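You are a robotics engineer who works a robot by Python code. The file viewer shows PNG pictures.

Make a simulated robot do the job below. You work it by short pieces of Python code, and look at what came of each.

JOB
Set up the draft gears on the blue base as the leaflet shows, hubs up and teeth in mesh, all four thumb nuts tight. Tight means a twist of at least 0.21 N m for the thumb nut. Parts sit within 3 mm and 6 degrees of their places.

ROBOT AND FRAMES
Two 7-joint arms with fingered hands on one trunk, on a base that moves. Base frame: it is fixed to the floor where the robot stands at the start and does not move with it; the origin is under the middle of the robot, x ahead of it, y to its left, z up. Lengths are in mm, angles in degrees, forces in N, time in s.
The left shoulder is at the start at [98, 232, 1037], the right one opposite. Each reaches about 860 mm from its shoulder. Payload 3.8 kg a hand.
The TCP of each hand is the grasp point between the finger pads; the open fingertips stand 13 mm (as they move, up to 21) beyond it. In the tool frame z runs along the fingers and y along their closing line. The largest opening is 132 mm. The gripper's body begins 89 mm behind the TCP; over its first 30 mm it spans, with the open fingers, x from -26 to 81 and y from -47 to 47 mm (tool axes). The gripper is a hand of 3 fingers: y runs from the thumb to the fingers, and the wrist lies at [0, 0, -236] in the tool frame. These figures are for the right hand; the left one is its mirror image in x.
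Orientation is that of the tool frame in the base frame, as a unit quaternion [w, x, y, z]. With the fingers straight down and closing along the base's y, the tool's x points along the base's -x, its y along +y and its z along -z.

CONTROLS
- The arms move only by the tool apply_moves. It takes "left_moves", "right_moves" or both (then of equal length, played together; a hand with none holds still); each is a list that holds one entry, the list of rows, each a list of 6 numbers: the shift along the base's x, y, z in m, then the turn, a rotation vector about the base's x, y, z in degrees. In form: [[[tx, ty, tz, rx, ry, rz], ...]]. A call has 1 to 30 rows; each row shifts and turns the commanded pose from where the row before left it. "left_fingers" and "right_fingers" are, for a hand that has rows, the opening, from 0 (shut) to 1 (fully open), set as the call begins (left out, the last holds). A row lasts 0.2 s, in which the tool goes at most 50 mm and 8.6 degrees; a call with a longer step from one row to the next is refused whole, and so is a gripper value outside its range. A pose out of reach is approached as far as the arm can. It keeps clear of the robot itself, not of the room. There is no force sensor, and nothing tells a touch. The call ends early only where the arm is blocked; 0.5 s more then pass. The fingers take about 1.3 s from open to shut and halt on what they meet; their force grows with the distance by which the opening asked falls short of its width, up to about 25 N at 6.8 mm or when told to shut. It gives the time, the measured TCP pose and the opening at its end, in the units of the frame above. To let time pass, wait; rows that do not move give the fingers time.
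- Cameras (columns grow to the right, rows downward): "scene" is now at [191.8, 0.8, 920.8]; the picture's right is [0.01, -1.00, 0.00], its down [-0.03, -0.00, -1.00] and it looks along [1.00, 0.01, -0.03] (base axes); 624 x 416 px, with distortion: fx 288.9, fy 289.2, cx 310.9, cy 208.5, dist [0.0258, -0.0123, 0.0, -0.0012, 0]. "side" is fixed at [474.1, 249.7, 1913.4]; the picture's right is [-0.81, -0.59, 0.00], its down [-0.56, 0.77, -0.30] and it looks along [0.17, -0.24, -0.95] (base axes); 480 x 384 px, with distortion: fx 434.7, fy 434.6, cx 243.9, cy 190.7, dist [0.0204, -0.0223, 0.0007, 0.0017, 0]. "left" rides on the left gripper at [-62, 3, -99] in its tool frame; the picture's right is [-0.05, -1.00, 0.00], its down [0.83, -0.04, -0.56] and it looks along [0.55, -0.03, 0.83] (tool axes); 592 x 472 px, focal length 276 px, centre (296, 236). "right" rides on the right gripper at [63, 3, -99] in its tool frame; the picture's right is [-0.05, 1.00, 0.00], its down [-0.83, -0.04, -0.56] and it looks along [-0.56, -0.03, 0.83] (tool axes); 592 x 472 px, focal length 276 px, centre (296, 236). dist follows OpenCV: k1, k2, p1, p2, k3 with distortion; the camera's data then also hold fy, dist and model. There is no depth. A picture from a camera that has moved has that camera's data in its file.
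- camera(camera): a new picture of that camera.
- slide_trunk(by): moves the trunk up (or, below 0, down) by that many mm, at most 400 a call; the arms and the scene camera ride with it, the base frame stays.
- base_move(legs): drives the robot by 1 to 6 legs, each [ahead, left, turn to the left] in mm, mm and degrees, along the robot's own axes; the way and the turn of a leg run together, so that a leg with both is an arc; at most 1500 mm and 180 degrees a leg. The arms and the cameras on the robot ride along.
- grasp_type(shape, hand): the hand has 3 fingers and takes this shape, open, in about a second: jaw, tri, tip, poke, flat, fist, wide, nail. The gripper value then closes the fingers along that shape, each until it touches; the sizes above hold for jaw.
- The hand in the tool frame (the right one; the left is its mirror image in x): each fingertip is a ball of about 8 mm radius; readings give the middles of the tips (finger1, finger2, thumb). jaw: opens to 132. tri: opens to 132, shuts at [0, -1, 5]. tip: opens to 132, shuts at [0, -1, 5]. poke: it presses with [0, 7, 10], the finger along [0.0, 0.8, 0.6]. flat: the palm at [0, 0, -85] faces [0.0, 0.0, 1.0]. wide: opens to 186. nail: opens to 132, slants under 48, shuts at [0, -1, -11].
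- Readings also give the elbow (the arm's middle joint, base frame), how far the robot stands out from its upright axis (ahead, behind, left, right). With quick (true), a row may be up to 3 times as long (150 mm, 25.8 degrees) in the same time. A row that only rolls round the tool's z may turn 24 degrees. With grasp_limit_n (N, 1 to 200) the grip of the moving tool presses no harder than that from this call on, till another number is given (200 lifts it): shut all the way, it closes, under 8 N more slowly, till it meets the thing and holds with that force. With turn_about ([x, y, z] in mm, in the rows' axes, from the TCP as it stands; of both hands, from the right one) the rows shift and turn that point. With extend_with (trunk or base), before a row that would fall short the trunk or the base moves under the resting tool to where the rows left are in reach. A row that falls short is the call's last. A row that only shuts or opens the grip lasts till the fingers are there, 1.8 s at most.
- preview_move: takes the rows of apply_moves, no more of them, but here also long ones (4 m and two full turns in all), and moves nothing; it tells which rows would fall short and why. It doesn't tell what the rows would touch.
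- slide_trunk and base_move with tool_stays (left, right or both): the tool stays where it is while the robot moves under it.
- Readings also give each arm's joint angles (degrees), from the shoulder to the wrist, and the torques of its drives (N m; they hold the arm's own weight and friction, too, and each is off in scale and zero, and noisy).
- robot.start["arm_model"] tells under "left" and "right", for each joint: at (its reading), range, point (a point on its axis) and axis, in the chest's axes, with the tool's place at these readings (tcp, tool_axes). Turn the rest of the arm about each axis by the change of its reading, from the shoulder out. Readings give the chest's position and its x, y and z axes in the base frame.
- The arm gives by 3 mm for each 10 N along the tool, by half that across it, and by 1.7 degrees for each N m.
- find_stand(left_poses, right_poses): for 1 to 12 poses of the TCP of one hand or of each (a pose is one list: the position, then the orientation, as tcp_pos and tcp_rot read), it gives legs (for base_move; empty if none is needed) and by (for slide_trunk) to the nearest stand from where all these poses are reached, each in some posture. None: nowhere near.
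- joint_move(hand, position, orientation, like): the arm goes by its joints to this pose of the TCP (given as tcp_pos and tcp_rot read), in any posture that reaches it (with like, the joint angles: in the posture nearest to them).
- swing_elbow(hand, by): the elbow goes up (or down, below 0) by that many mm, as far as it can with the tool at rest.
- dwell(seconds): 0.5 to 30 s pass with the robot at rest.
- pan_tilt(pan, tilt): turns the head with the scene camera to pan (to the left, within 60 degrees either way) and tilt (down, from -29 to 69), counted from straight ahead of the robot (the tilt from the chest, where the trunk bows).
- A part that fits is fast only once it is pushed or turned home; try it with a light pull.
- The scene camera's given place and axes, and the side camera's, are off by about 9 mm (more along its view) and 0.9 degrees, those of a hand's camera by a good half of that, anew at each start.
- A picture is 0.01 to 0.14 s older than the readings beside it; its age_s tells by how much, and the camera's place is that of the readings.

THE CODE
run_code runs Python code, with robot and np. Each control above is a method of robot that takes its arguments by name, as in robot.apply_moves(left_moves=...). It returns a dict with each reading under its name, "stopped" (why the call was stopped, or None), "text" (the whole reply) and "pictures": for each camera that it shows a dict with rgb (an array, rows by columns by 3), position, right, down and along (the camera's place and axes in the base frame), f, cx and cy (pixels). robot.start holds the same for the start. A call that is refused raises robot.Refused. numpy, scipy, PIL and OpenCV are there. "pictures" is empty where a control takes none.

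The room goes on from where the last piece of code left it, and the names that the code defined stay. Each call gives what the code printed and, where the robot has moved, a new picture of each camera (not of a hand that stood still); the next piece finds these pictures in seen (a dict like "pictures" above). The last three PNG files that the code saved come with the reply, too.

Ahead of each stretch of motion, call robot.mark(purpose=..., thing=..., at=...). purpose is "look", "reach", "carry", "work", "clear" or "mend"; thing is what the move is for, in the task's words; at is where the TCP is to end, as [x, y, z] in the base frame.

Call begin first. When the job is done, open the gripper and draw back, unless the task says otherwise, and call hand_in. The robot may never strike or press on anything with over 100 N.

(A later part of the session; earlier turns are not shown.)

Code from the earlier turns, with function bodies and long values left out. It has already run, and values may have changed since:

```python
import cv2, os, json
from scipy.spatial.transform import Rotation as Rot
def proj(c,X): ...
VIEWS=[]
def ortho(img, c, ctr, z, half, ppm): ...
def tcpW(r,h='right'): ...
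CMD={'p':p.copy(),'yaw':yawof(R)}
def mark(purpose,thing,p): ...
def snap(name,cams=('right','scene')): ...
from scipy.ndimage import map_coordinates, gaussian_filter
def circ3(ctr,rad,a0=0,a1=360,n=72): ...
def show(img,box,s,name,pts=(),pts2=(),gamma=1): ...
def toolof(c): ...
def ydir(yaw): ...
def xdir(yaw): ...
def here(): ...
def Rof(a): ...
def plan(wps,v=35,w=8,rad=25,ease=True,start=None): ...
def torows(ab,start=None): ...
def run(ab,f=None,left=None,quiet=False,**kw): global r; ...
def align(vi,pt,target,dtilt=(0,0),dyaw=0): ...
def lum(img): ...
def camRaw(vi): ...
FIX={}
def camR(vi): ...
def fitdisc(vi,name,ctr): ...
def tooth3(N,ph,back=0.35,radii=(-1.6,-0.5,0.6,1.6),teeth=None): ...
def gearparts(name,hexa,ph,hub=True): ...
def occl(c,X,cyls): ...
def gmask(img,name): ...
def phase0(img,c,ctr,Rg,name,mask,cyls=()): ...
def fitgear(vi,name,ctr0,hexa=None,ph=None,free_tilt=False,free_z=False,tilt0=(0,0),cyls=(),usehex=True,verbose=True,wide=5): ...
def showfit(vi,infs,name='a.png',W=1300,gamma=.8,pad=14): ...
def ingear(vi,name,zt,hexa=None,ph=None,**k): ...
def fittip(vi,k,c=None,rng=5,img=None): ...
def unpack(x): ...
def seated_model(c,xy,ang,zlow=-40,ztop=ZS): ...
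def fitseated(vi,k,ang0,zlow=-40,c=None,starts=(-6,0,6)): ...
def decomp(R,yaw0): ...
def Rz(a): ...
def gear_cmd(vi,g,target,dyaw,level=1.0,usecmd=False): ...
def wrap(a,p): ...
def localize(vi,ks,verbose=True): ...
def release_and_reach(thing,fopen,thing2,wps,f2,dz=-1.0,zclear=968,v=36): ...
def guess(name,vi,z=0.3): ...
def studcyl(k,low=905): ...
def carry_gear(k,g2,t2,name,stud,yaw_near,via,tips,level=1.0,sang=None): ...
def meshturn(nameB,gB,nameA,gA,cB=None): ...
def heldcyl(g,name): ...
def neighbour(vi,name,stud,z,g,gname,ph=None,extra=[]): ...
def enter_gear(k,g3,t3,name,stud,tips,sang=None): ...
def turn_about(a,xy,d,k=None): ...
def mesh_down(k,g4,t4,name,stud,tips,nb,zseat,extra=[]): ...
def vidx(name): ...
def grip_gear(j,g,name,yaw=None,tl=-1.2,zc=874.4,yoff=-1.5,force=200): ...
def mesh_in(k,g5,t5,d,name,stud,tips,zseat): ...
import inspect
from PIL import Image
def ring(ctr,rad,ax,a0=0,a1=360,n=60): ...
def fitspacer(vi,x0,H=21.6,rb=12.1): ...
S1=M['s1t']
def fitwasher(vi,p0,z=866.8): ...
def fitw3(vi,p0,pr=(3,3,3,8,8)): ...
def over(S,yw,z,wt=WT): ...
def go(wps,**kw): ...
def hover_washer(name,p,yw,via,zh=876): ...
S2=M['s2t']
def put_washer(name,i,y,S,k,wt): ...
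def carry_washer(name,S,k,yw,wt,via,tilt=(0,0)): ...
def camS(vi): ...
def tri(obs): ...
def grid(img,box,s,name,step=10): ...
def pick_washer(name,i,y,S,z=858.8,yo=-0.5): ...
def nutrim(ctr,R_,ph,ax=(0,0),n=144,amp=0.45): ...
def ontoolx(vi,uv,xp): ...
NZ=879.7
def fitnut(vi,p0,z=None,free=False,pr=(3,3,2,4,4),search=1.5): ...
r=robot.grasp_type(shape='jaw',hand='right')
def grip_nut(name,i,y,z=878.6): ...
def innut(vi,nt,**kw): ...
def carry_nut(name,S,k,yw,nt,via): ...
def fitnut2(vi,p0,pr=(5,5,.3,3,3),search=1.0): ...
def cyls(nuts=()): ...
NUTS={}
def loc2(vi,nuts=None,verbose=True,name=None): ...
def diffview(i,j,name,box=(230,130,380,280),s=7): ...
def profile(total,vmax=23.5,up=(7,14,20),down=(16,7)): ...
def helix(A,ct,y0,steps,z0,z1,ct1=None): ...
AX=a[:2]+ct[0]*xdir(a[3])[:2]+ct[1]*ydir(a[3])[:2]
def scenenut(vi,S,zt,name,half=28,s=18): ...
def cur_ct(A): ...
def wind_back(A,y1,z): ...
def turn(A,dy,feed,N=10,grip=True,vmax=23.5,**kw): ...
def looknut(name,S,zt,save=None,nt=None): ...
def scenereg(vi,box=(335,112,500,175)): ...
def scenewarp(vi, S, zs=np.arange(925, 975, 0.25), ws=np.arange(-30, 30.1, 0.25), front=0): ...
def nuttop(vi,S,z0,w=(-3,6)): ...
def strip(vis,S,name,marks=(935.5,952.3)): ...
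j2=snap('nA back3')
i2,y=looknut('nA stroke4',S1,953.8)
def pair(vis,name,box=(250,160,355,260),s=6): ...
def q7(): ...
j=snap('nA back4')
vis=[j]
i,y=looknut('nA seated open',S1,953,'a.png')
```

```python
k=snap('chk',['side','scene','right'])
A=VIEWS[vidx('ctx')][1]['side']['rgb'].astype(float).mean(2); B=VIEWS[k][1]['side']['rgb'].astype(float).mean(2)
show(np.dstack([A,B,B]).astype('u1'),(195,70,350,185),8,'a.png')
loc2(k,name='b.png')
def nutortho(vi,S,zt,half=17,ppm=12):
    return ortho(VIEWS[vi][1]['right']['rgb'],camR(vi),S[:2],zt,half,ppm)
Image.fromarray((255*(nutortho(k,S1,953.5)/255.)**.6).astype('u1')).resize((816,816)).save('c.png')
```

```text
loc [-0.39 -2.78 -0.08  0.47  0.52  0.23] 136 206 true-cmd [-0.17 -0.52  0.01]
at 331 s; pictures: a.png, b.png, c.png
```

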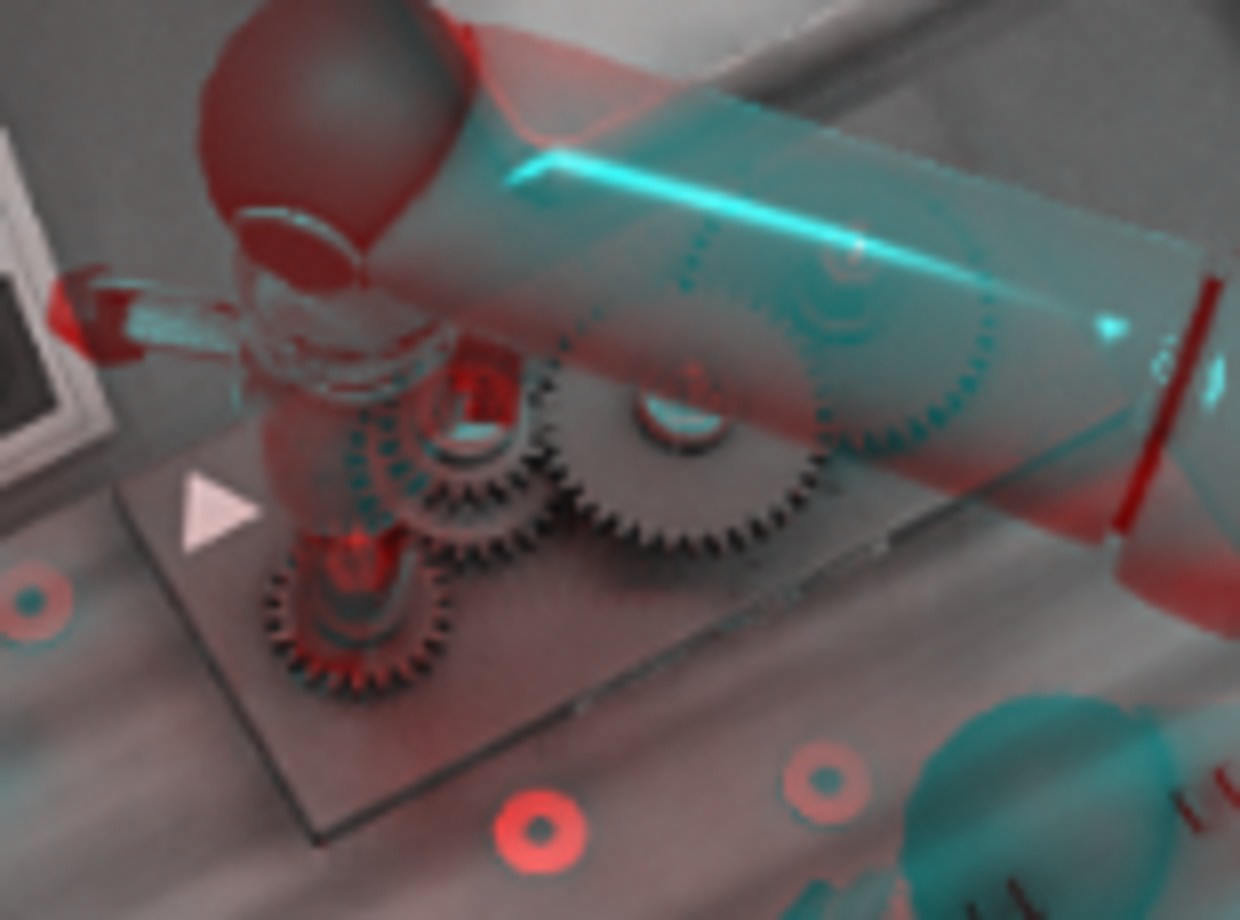

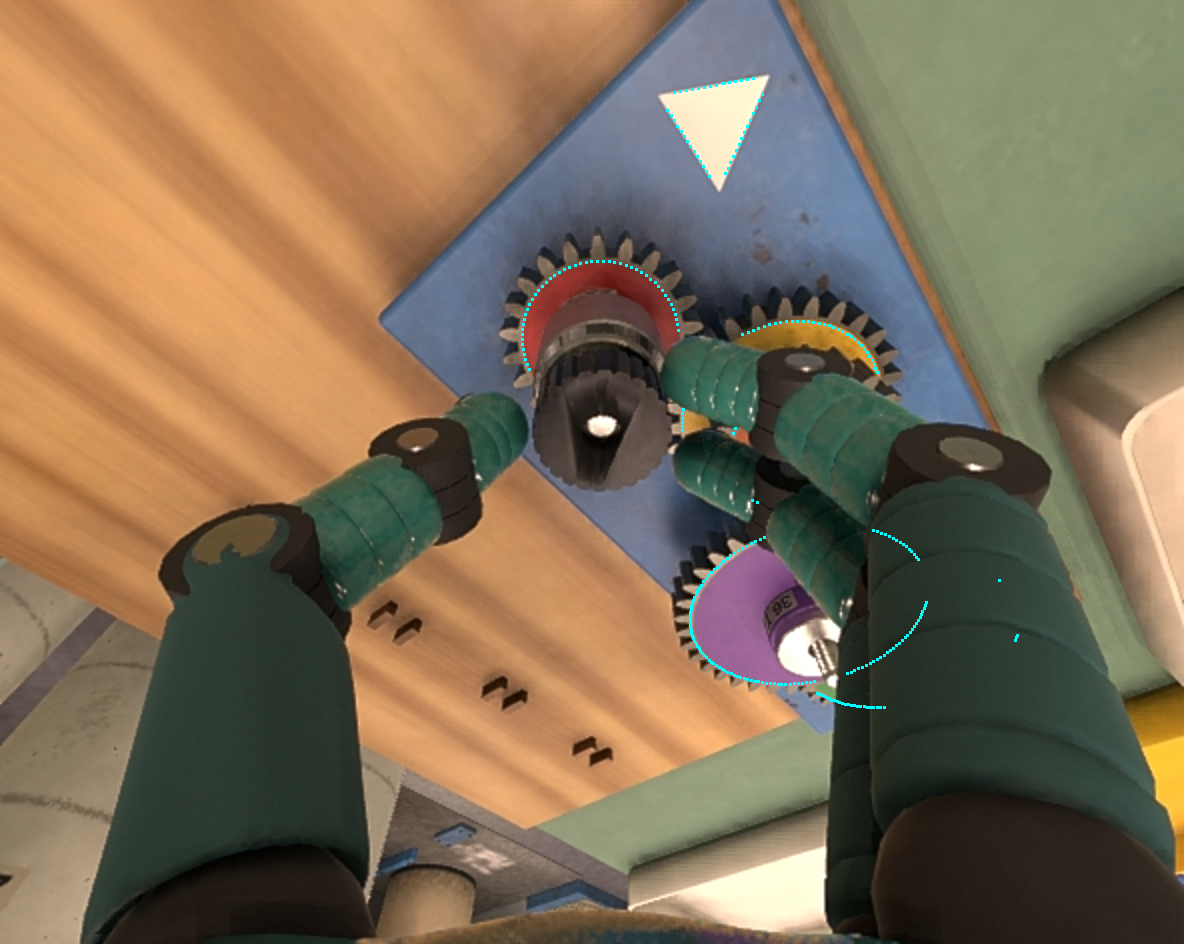

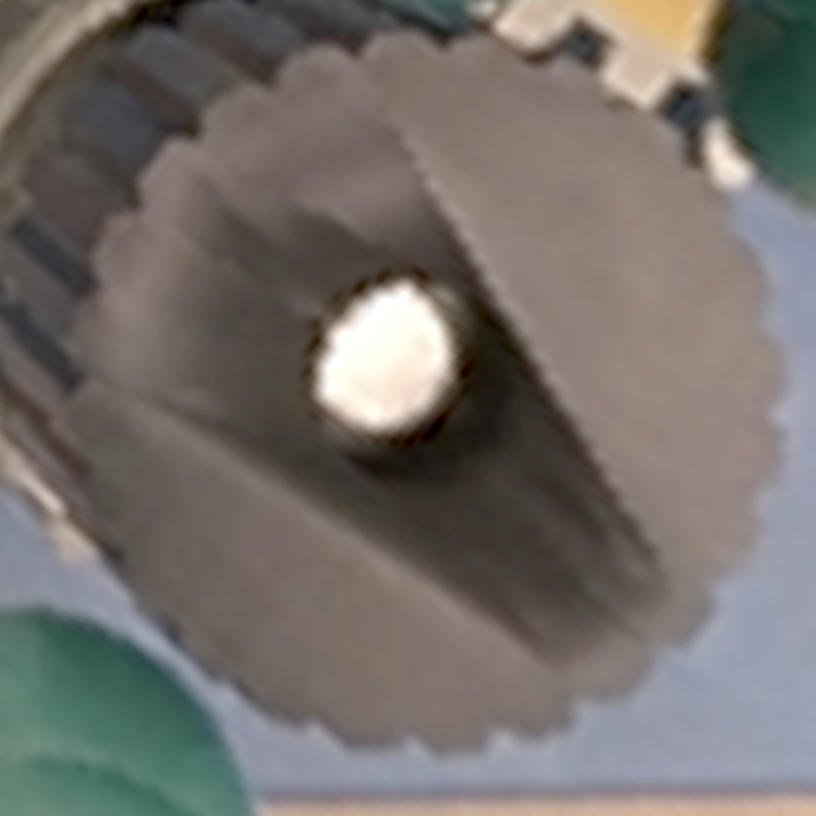

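```python
def tighten(A,name,goal=0.40,steps=(9,8,8,8,8),base=-0.11,shift=(0,0),dz=0):
    a=here(); a[:2]+=shift[0]*xdir(a[3])[:2]+shift[1]*ydir(a[3])[:2]; a[2]+=dz
    mark('work','thumb nut',a)
    run([a,a,a,a],f=0,grasp_limit_n=200); vis=[snap(name+' full grip')]; print('q7',q7())
    for d in steps:
        a=here(); ab=helix(A,cur_ct(A),a[3],np.array([-d/2,-d/2]),a[2],a[2]); run(ab)
        vis.append(snap(name+' tight')); print('q7',q7())
        if q7()[0]-base>=goal: break
    return vis
AX1=AX+1.0*xdir(-127)[:2]
vis=tighten(AX1,'nA',shift=(1.0,0),dz=0.5,steps=(9,8))
pair(vis,'b.png',s=5)
```

```text
t 332.3 stopped None | cmd [ 697.59  224.28  952.37 -127.      0.      0.  ] | err [-0.56  1.35 -0.47] rot err [-0.18 -0.14  0.43] | w 20.6 [[12.0, 16.8, 5.3], [-11.8, 17.7, 4.6], [0.2, -19.2, 4.0]] 
  q [97.3, 64.5, -72.9, 83.1, 95.3, -89.4, 77.0] tq [16.44, 6.3, 8.04, -0.4, -0.07, 0.26, -0.13] chest z 1148.0
q7 (-0.13, np.float64(0.43))
t 333.5 stopped None | cmd [ 697.65  224.43  952.37 -136.      0.      0.  ] | err [-0.34  1.54 -0.37] rot err [ 0.2  -0.28  0.75] | w 19.9 [[12.0, 16.8, 5.3], [-11.8, 17.7, 4.6], [0.2, -19.2, 4.0]] 
  q [97.0, 64.6, -72.6, 83.2, 95.4, -89.2, 85.6] tq [17.31, 6.56, 8.35, -0.41, 0.05, 0.28, 0.14] chest z 1148.0
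q7 (0.14, np.float64(0.75))
t 334.2 stopped None | cmd [ 697.72  224.57  952.37 -144.      0.      0.  ] | err [ 0.95  2.27 -1.37] rot err [ 0.08 -0.35  1.01] | w 20.3 [[12.0, 16.8, 5.3], [-11.7, 18.9, 5.0], [0.2, -19.2, 4.0]] 
  q [97.0, 64.5, -72.5, 83.2, 95.3, -89.3, 93.5] tq [16.93, 6.93, 8.53, -0.87, -0.06, -0.16, 0.21] chest z 1148.0
q7 (0.21, np.float64(1.01))
at 334 s; pictures: scene, right, side, b.png
```

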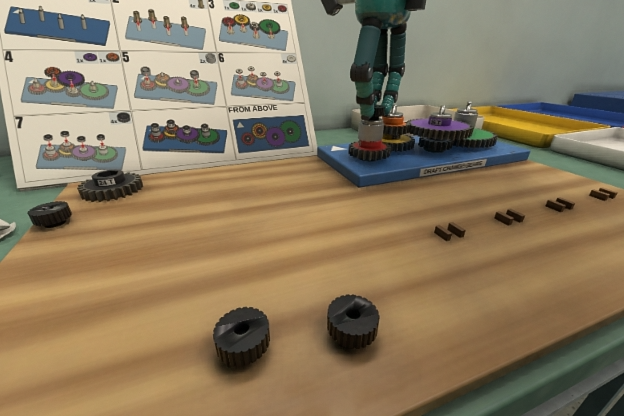

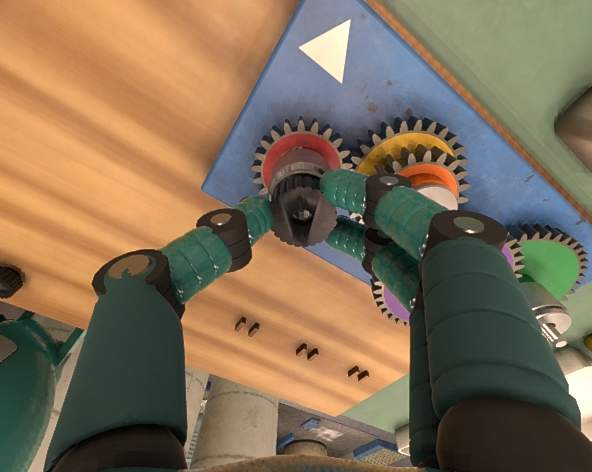

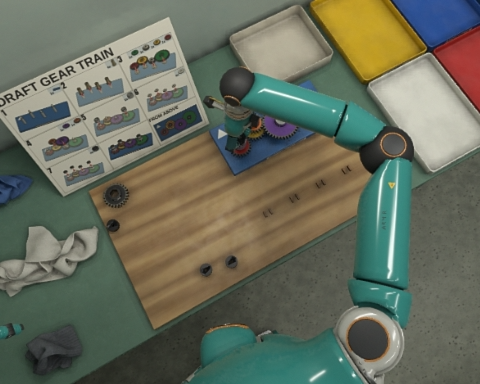

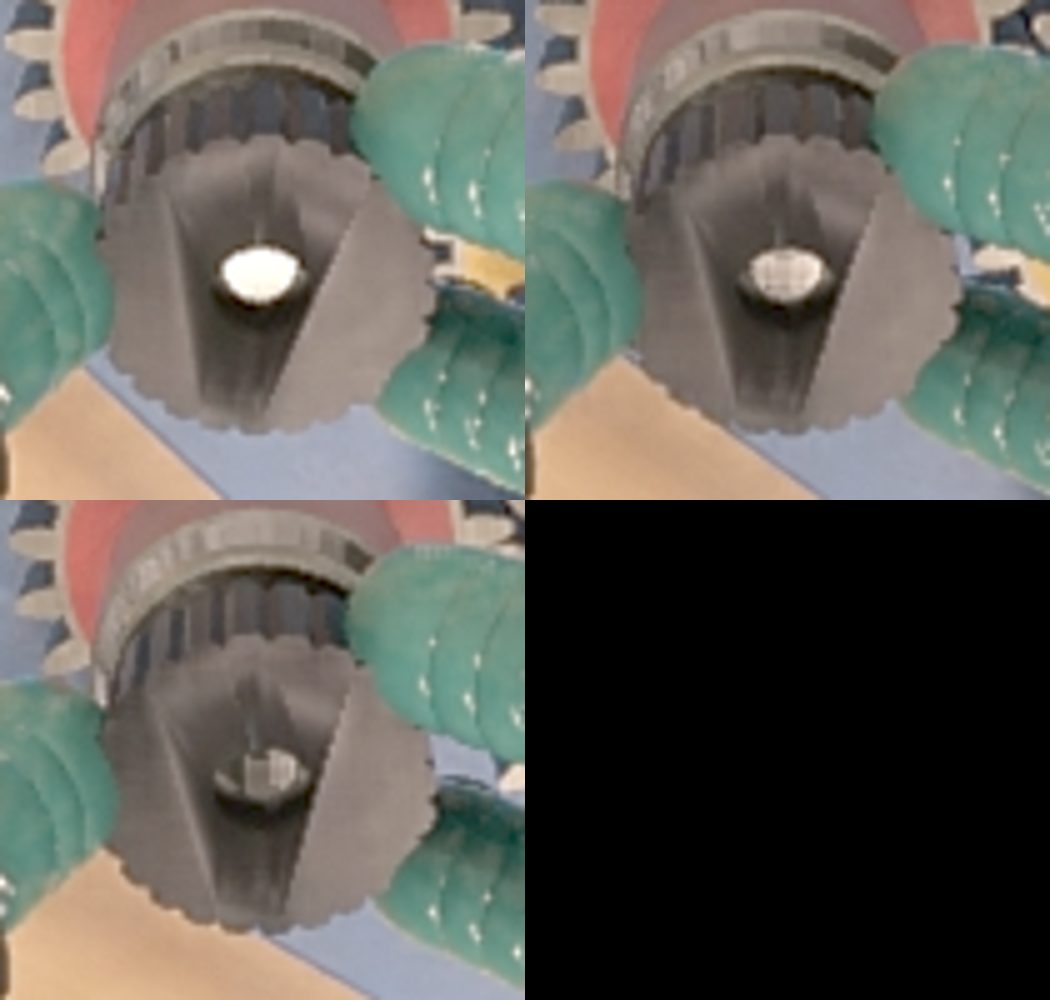

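```python
a=here(); run(helix(AX1,cur_ct(AX1),a[3],np.array([-4.5,-4.5]),a[2],a[2])); vis.append(snap('nA tight')); print('q7',q7())
def nutangle(vi,vj,S,zt):
    # rotation of the nut's top between two pictures, each rectified in the tool's frame, plus the hand's own turn
    def pol(v):
        c=camR(v); y,bot,inf=fitnut2(v,toolof(c)[0]+toolof(c)[1]@np.array([1,1,-1.5]),pr=(5,5,1,1,1))
        ang=np.radians(np.arange(0,360,.5)); rr=np.arange(5.5,12.6,.5); A_,R_=np.meshgrid(ang,rr)
        P=np.c_[y[0]+R_.ravel()*np.cos(A_.ravel()),y[1]+R_.ravel()*np.sin(A_.ravel()),np.full(A_.size,y[2])]; uv=proj(c,P)-.5
        g=cv2.remap(lum(VIEWS[v][1]['right']['rgb'])[...,0].astype('f4'),uv[:,0].reshape(A_.shape).astype('f4'),uv[:,1].reshape(A_.shape).astype('f4'),cv2.INTER_CUBIC)
        g=np.log(g+10); g=gaussian_filter(g,(0,3),mode='wrap'); g=np.abs(np.roll(g,-2,1)-np.roll(g,2,1)); return g-g.mean()
    A,B=pol(vi),pol(vj); cc=np.fft.ifft(np.fft.fft(B,axis=1)*np.conj(np.fft.fft(A,axis=1)),axis=1).real.sum(0)
    j=np.argmax(cc); return (j*.5+180)%360-180,cc[j]/np.sqrt((A**2).sum()*(B**2).sum())
for v in vis: FIX.pop(v,None)
for v in vis[1:]: print(VIEWS[v][4],nutangle(vis[0],v,S1,953))
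pair(vis,'b.png',s=5)
```

```text
t 335.0 stopped None | cmd [ 697.82  224.7   952.37 -153.      0.      0.  ] | err [2.56 2.73 0.13] rot err [-0.1  -0.05  0.25] | w 20.3 [[12.0, 15.5, 5.2], [-11.7, 19.2, 4.6], [-0.1, -18.1, 4.2]] 
  q [97.2, 64.0, -72.5, 82.4, 95.2, -89.7, 102.9] tq [16.76, 7.39, 7.4, 0.18, 0.29, -0.99, 0.11] chest z 1148.5
q7 (0.11, np.float64(0.25))
-136.0 (np.float64(-11.5), np.float32(0.3678358))
-144.0 (np.float64(-9.5), np.float32(0.7739384))
-153.0 (np.float64(-9.0), np.float32(0.6726413))
at 335 s; pictures: scene, right, side, b.png
```

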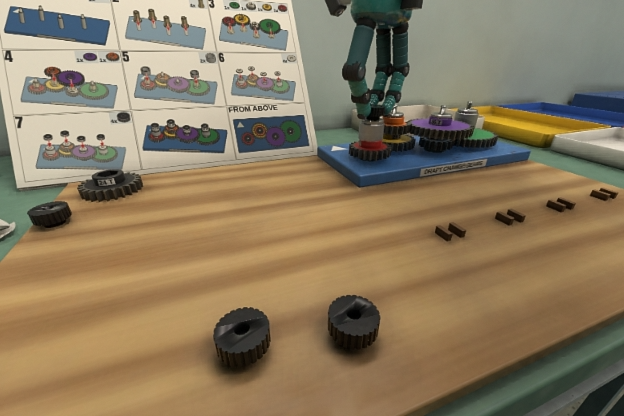

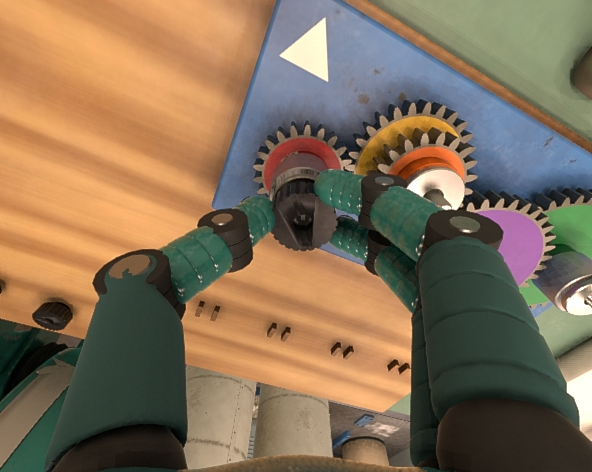

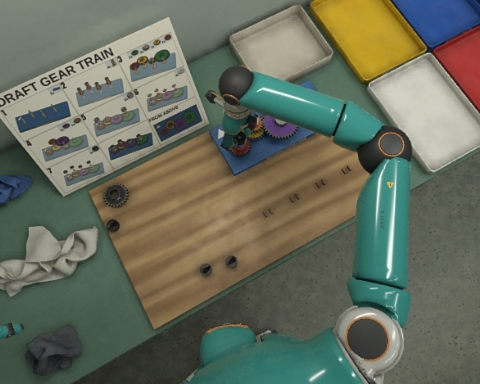

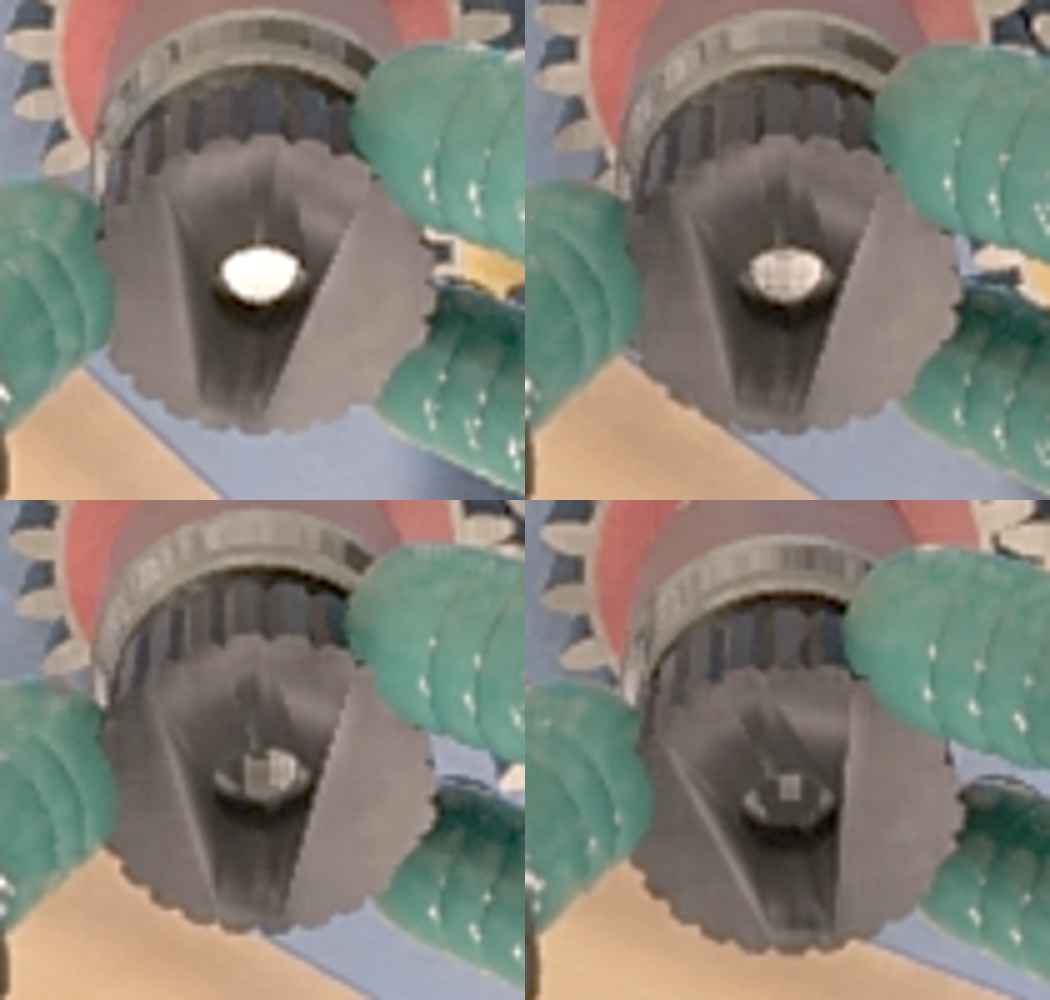

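```python
NUTS['1']=(S1[:2],953)
def leave_nut(name,p,yw,via):
    mark('clear','thumb nut',[*CMD['p'][:2],990])
    run([here()],f=0.28,quiet=True); j=snap('released '+name)
    hv=np.r_[p[:2]-1.5*ydir(yw)[:2],903,yw,0,0]; a=here()
    run([a+[0,0,10,0,0,0],a+[0,0,26,6,0,0]],quiet=True)
    mark('reach','thumb nut',hv)
    go([a+[0,0,42,12,0,0]]+via+[hv+[0,0,30,-8,0,0],hv],v=34,w=8.5,rad=25)
    i=snap('hover next'); y,inf=fitnut(i,np.r_[p[:2],NZ],search=2.0); pT,RT=toolof(camR(i))
    print(y,inf['inl'],inf['n'],'in tool',RT.T@(y[:3]-pT),pT)
    show(VIEWS[i][1]['right']['rgb'],(200,110,400,290),5.5,'a.png',[inf['p']],gamma=.7)
    return i,y
k=vidx('hover spB'); y,inf=fitnut(k,np.r_[670.5,592.7,NZ],search=2); print(y,inf['inl'],inf['n'])
nd=np.r_[669.5,592.5]
i,y=leave_nut('nA',nd,0,[np.r_[680,520,975,-45,0,0]])
```

```text
[669.88 593.83 879.7    0.     0.  ] 101 123
t 342.0 stopped None | cmd [669.5 591.  903.    0.    0.    0. ] | err [-2.46  2.05 -0.9 ] rot err [-0.22 -0.05  0.01] | w 36.3 [[12.1, 26.8, 4.7], [-12.0, 27.3, 5.9], [-0.1, -26.5, 3.6]] 
  q [107.3, 11.3, -75.2, 51.9, 89.5, -87.8, -27.2] tq [17.84, 5.51, 5.94, 0.77, 0.06, 0.11, -0.05] chest z 1148.3
[669.89 594.63 879.7    0.    -0.  ] 72 114 in tool [-2.    0.83 23.3 ] [667.89 593.81 903.01]
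at 342 s; pictures: scene, right, side, a.png
```

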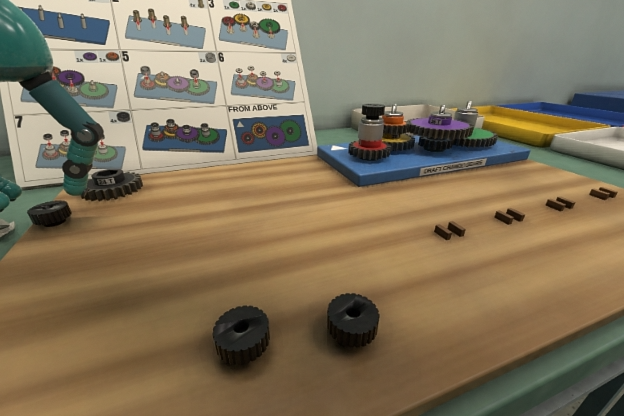

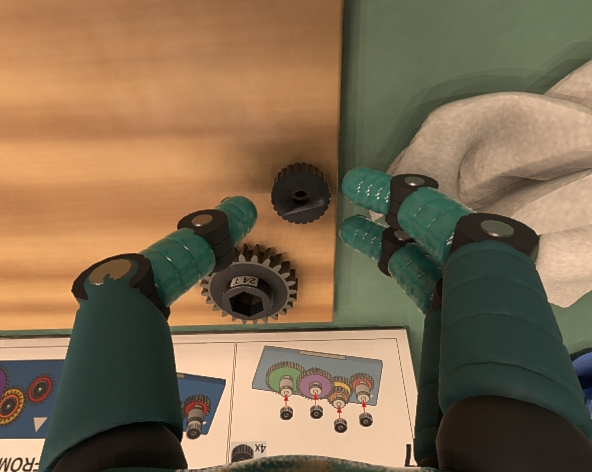

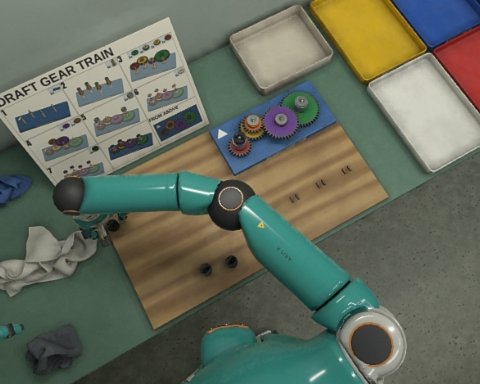

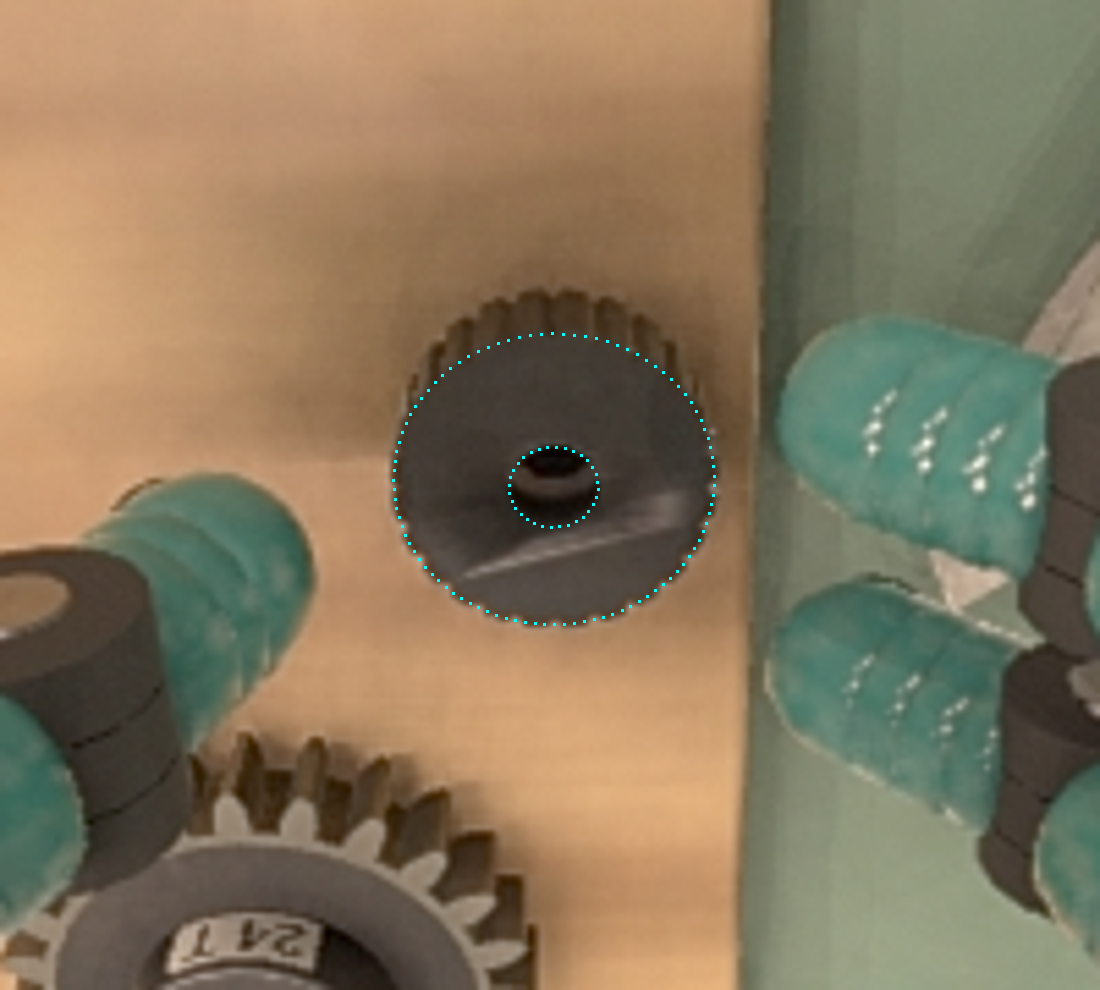

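```python
y[:2]+=-0.3*xdir(0)[:2]
i,nt=grip_nut('nD',i,y,z=879.0)
y,bot,inf=innut(i,np.r_[nt[:2],-0.3],pr=(5,5,.6,3,3)); pT,RT=toolof(camR(i)); nt=RT.T@(y[:3]-pT)
assert 19<r['right_width']<25 and np.abs(y[3:5]).max()<3
def carry_nut(name,S,k,yw,nt,via):
    hov=np.r_[0,0,0,yw,0,0]; hov[:3]=np.r_[S[:2],968.5]-Rof(hov)@nt; a=here()
    mark('carry','thumb nut',hov-[0,0,12,0,0,0])
    ab=[a+[0,0,z,0,0,0] for z in (1.5,5,12)]
    ab=np.vstack([ab,plan(via+[hov+[0,0,22,-3,0,0],hov],v=34,w=8.4,rad=20,start=ab[-1])])
    pv=robot.preview_move(right_moves=[torows(ab)]); assert 'every row is in reach' in pv['text'],pv['text']
    run(ab)
    i=snap(name+' over s'+k); NUTS[k]=(S[:2],968.5); loc2(i,name='b.png')
    y,bot,inf=innut(i,nt); c=camR(i); print(bot[:2]-S[:2])
    show(VIEWS[i][1]['right']['rgb'],(230,130,380,280),7.5,'a.png',[inf['p']],[proj(c,circ3(S,3)[0]),proj(c,circ3([*S[:2],935.5],14.5)[0])],gamma=.7)
    return i,y,bot
# mask the hand's own proximal links in the localisation
_gm=gmask
HM=np.zeros((472,592),'u1'); cv2.fillPoly(HM,[np.array([(405,472),(412,300),(375,265),(368,170),(420,168),(470,200),(530,215),(560,330),(592,400),(592,472)]),np.array([(30,472),(75,270),(120,245),(190,203),(240,205),(252,260),(192,305),(192,472)])],1)
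def gmask(img,*a,**k): return _gm(img,*a,**k)|(HM>0)
i,y,bot=carry_nut('nD',S2,'2',100,nt,[np.r_[672,575,950,10,0,0],np.r_[700,380,992,52,0,0]])
```

```text
t 344.8 stopped None | cmd [671.8  590.31 879.     0.     0.     0.  ] | err [-0.09  1.74  0.8 ] rot err [-0.2  -0.16 -0.13] | w 23.6 [[12.0, 20.5, 4.6], [-12.3, 20.6, 4.7], [0.3, -17.6, 3.6]] 
  q [105.2, 10.4, -75.9, 50.6, 88.1, -86.1, -27.9] tq [17.81, 4.86, 5.97, 0.62, 0.13, 0.06, -0.12] chest z 1148.2
[669.59 594.69 881.74   0.16   0.05] 64 81 in tool [ 2.39  2.88 -2.54] [671.97 591.8  879.2 ]
nut [669.3  594.69 882.13   0.05   0.42] bottom [669.17 594.71 865.33] 91 115 in tool [ 2.68  2.89 -2.93] [ 2.82  2.9  13.86]
t 349.2 stopped None | cmd [729. 172. 965. 100.   0.   0.] | err [-0.35  0.32  0.  ] rot err [0.   0.   0.19] | w 21.9 [[12.0, 20.5, 4.6], [-11.6, 18.9, 5.3], [0.1, -19.0, 3.2]] 
  q [94.9, 63.3, -67.4, 70.2, 92.5, -93.8, -161.7] tq [16.69, 6.31, 7.06, 0.04, 0.16, -0.06, -0.17] chest z 1149.2
  loc [-1.17  0.51 -0.36  0.1   0.03  0.08] 189 203 true-cmd [-1.8   1.58  0.06]
nut [725.4  170.52 967.12   2.26   1.08] bottom [725.09 171.19 950.33] 74 109 in tool [ 2.69  2.31 -2.05] [ 1.98  2.49 14.73]
[-2.17  1.52]
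at 349 s; pictures: scene, right, side, b.png, a.png
```

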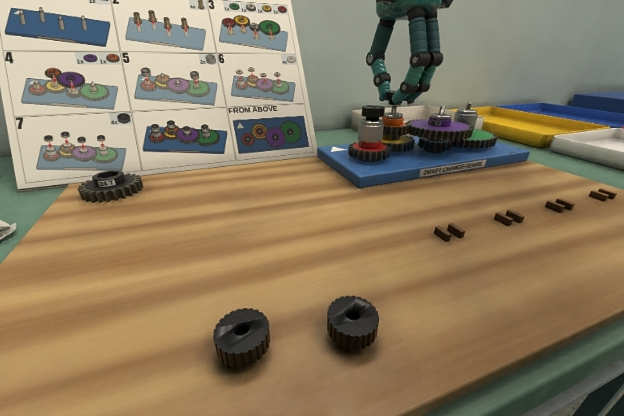

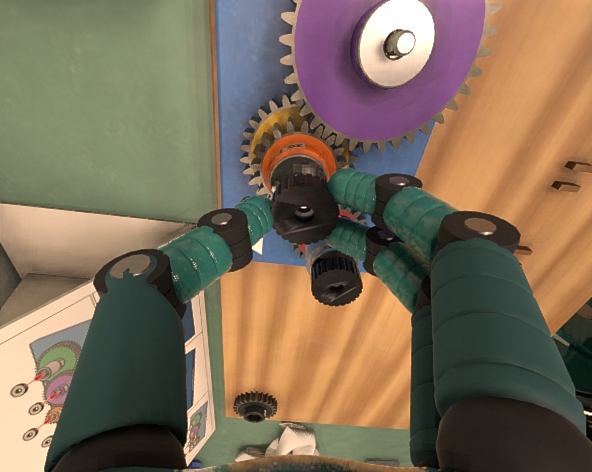

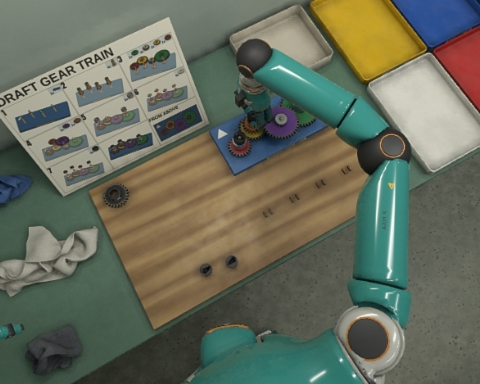

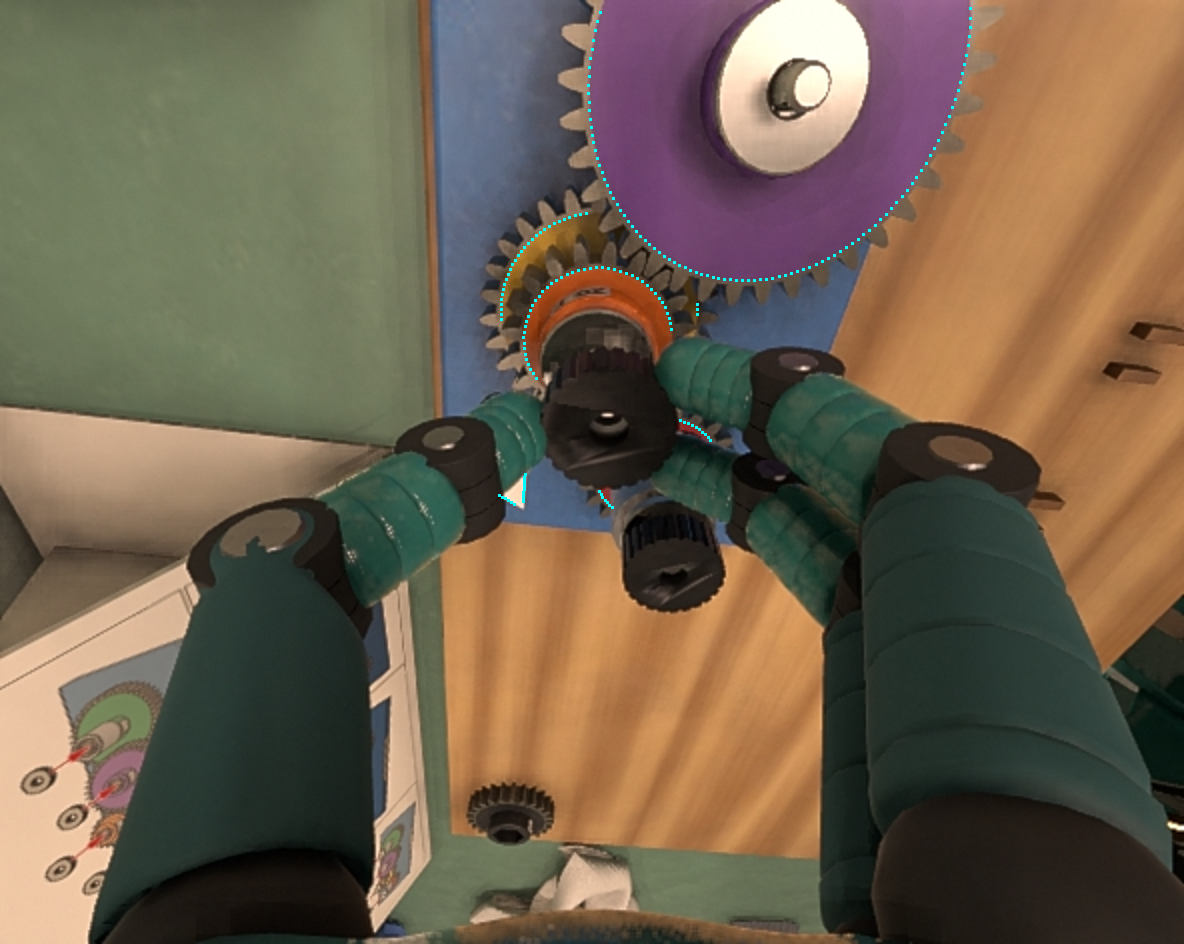

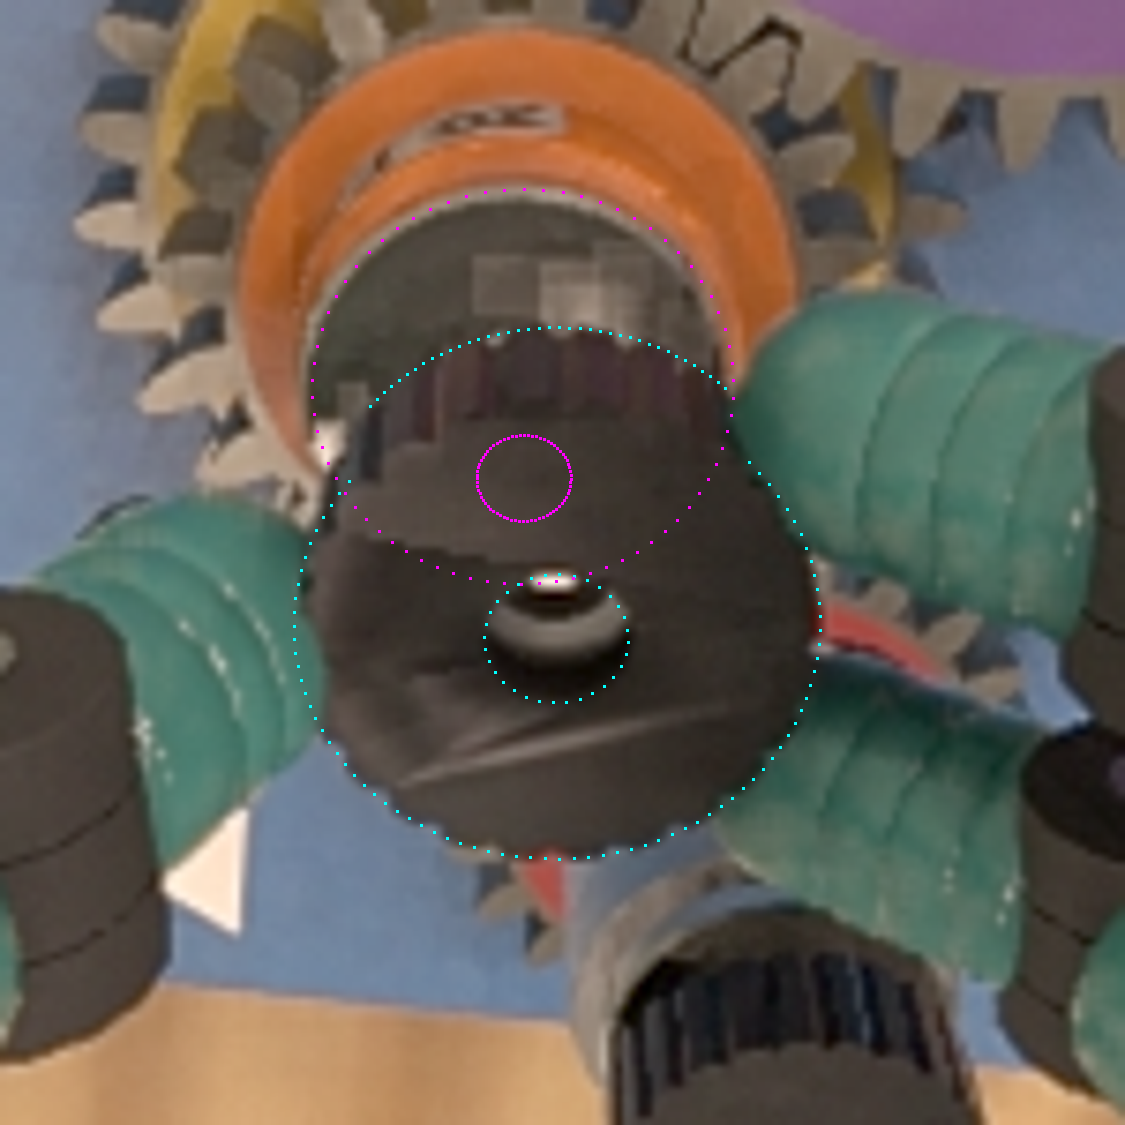

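```python
def set_nut(name,i,bot,S,k,nt,zc):
    b=align(i,bot,[S[0],S[1],bot[2]]); b[2]-=0.5
    ab=[b]+[b+[0,0,z,0,0,0] for z in (-1.5,-3.2,-5.2)]
    i0=i; run(ab)
    i=snap(name+' on tip'); NUTS[k]=(S[:2],963); loc2(i); y,bot2,inf=innut(i,nt); print('off',bot2[:2]-S[:2])
    diffview(i0,i,'a.png',s=6)
    return i,y,bot2
nt=np.array([2.4,2.4,-1.8]); bot=toolof(camR(i))[0]+toolof(camR(i))[1]@np.array([1.9,2.45,15.0])
i,y,bot=set_nut('nD',i,bot,S2,'2',nt,0)
strip([i-1,i],S2,'b.png')
```

```text
t 350.2 stopped None | cmd [731.15 170.39 959.3  100.     0.     0.  ] | err [ 0.81  1.95 -0.4 ] rot err [-0.05  0.15  0.19] | w 21.9 [[12.0, 20.5, 4.6], [-11.6, 18.9, 5.3], [-0.2, -18.3, 3.9]] 
  q [94.6, 62.7, -67.5, 69.2, 92.2, -93.3, -162.4] tq [16.39, 6.45, 7.11, 0.75, 0.1, 0.17, -0.08] chest z 1149.1
  loc [-1.03  1.1  -0.39  0.09  0.05 -0.03] 190 200 true-cmd [-0.89  1.88 -0.22]
nut [728.5  168.86 961.8    1.07   1.75] bottom [727.99 169.18 945.02] 65 102 in tool [ 3.05  2.33 -2.72] [ 2.66  2.74 14.07]
off [ 0.73 -0.49]
at 350 s; pictures: scene, right, side, a.png, b.png
```

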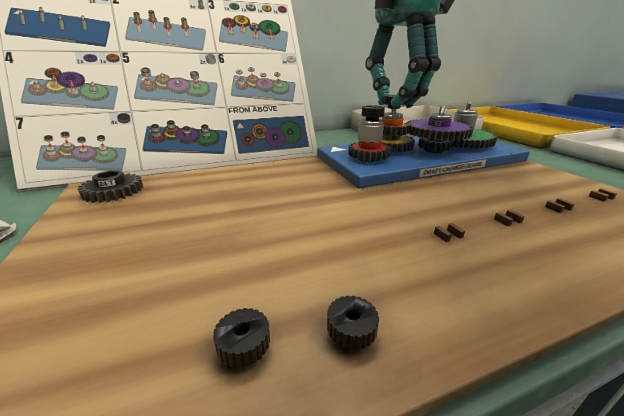

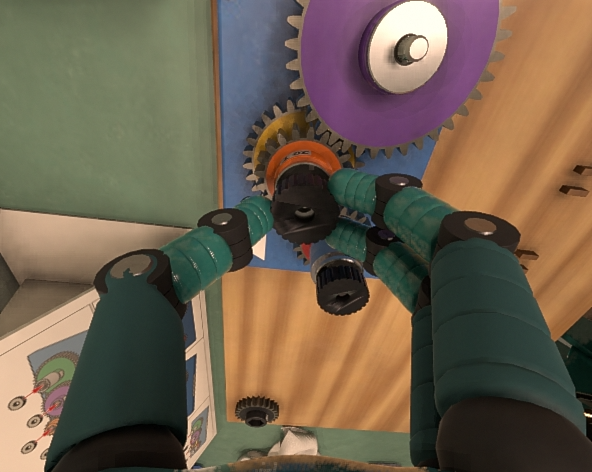

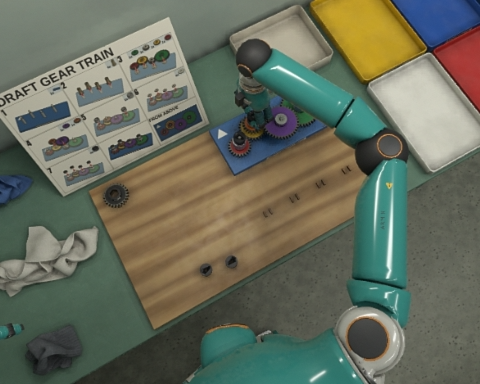

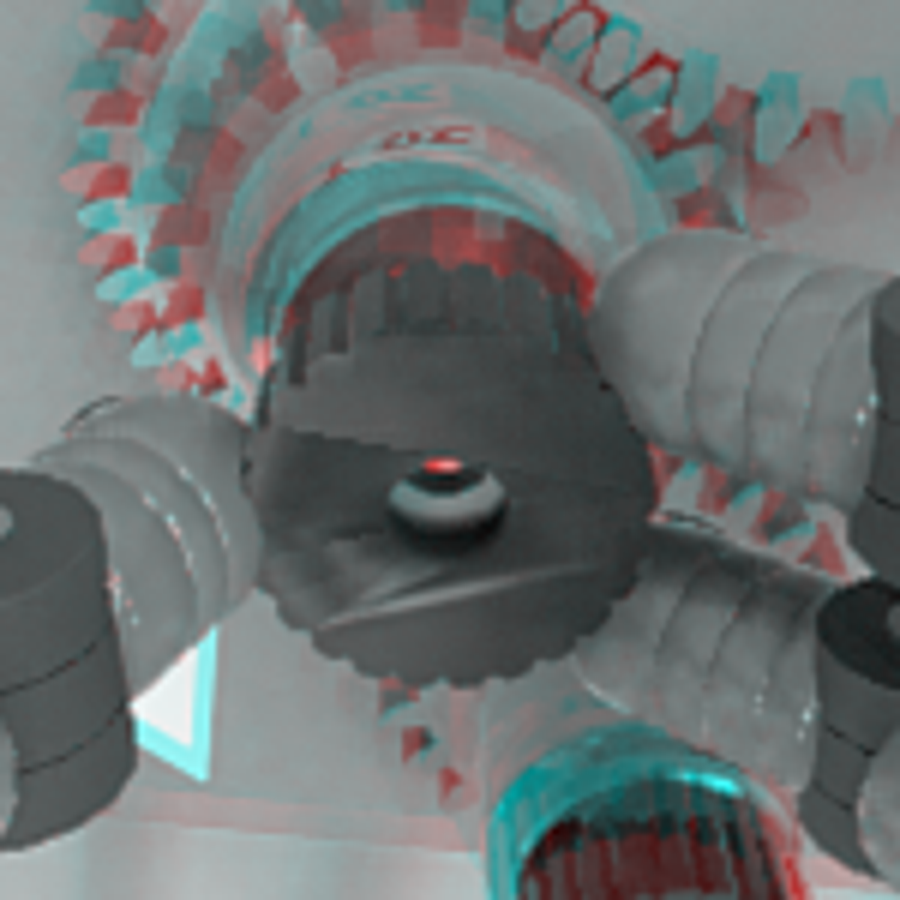

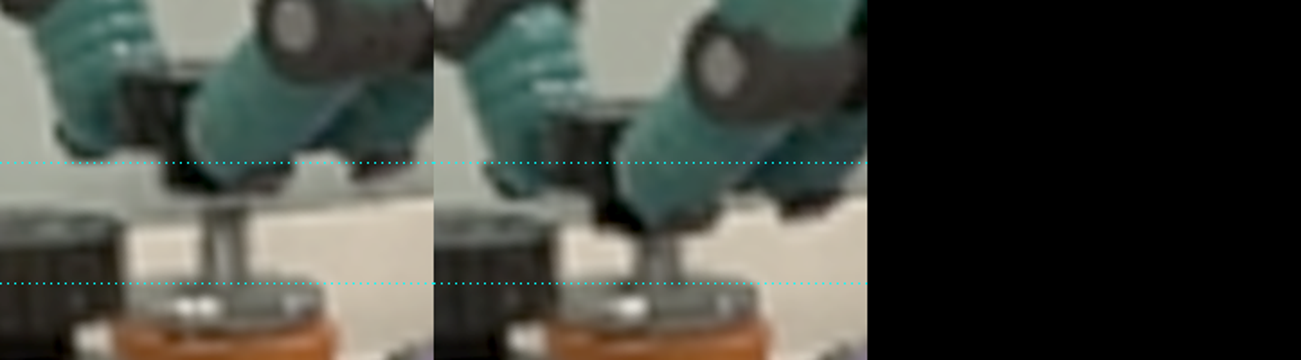

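```python
def first_stroke(name,S,ct,zc,yend,dxy=(0,0)):
    a=here(); b=a.copy(); b[:2]+=dxy; b[2]=zc
    A=b[:2]+ct[0]*xdir(a[3])[:2]+ct[1]*ydir(a[3])[:2]
    mark('work','thumb nut',b)
    run([a*.55+b*.45,a*.2+b*.8,b]); j=snap(name+' on thread')
    ab=helix(A,ct,a[3],profile(yend-a[3],up=(5,8,12,16,20)),zc,zc-0.3)
    pv=robot.preview_move(right_moves=[torows(ab)]); assert 'every row is in reach' in pv['text'],pv['text']
    run(ab); print('q7',q7()); return A,j
AX,j=first_stroke('nD',S2,np.array([2.2,2.4]),954.5,-227,dxy=(-0.5,0.3))
print(AX-S2[:2])
i,y=looknut('nD stroke1',S2,957,'a.png'); print(nuttop(i,S2,955.8))
strip([j-1,j,i],S2,'b.png')
```

```text
t 351.1 stopped None | cmd [730.65 170.69 954.5  100.     0.     0.  ] | err [-0.61  1.73  1.7 ] rot err [-0.1   0.05  0.19] | w 21.9 [[12.0, 20.5, 4.6], [-11.6, 18.9, 5.3], [-0.2, -18.3, 3.9]] 
  q [94.1, 62.8, -67.4, 69.6, 91.9, -92.9, -162.1] tq [14.44, 4.14, 6.57, 1.04, 0.51, 0.51, -0.07] chest z 1149.3
t 355.1 stopped None | cmd [ 728.92  171.36  954.2  -227.      0.      0.  ] | err [ 0.67  1.08 -0.8 ] rot err [ 0.09 -0.13 -0.13] | w 21.7 [[12.0, 20.5, 4.6], [-11.6, 18.9, 5.3], [-0.2, -18.3, 3.9]] 
  q [97.3, 64.1, -73.6, 70.4, 95.8, -89.8, 165.2] tq [14.15, 5.6, 6.27, 0.61, 0.26, 0.33, -0.09] chest z 1148.3
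q7 (-0.09, np.float64(-0.13))
[ 1.41 -1.55]
  loc [-0.69 -0.03 -1.2   0.04  0.37  0.85] 205 229 true-cmd [-1.24  1.74 -0.49]
  nut [  1.16  -0.69 957.14   0.13   1.92] 84 111 in tool [ 3.47  2.32 -3.44]
955.2777777777778
at 355 s; pictures: scene, right, side, a.png, b.png
```

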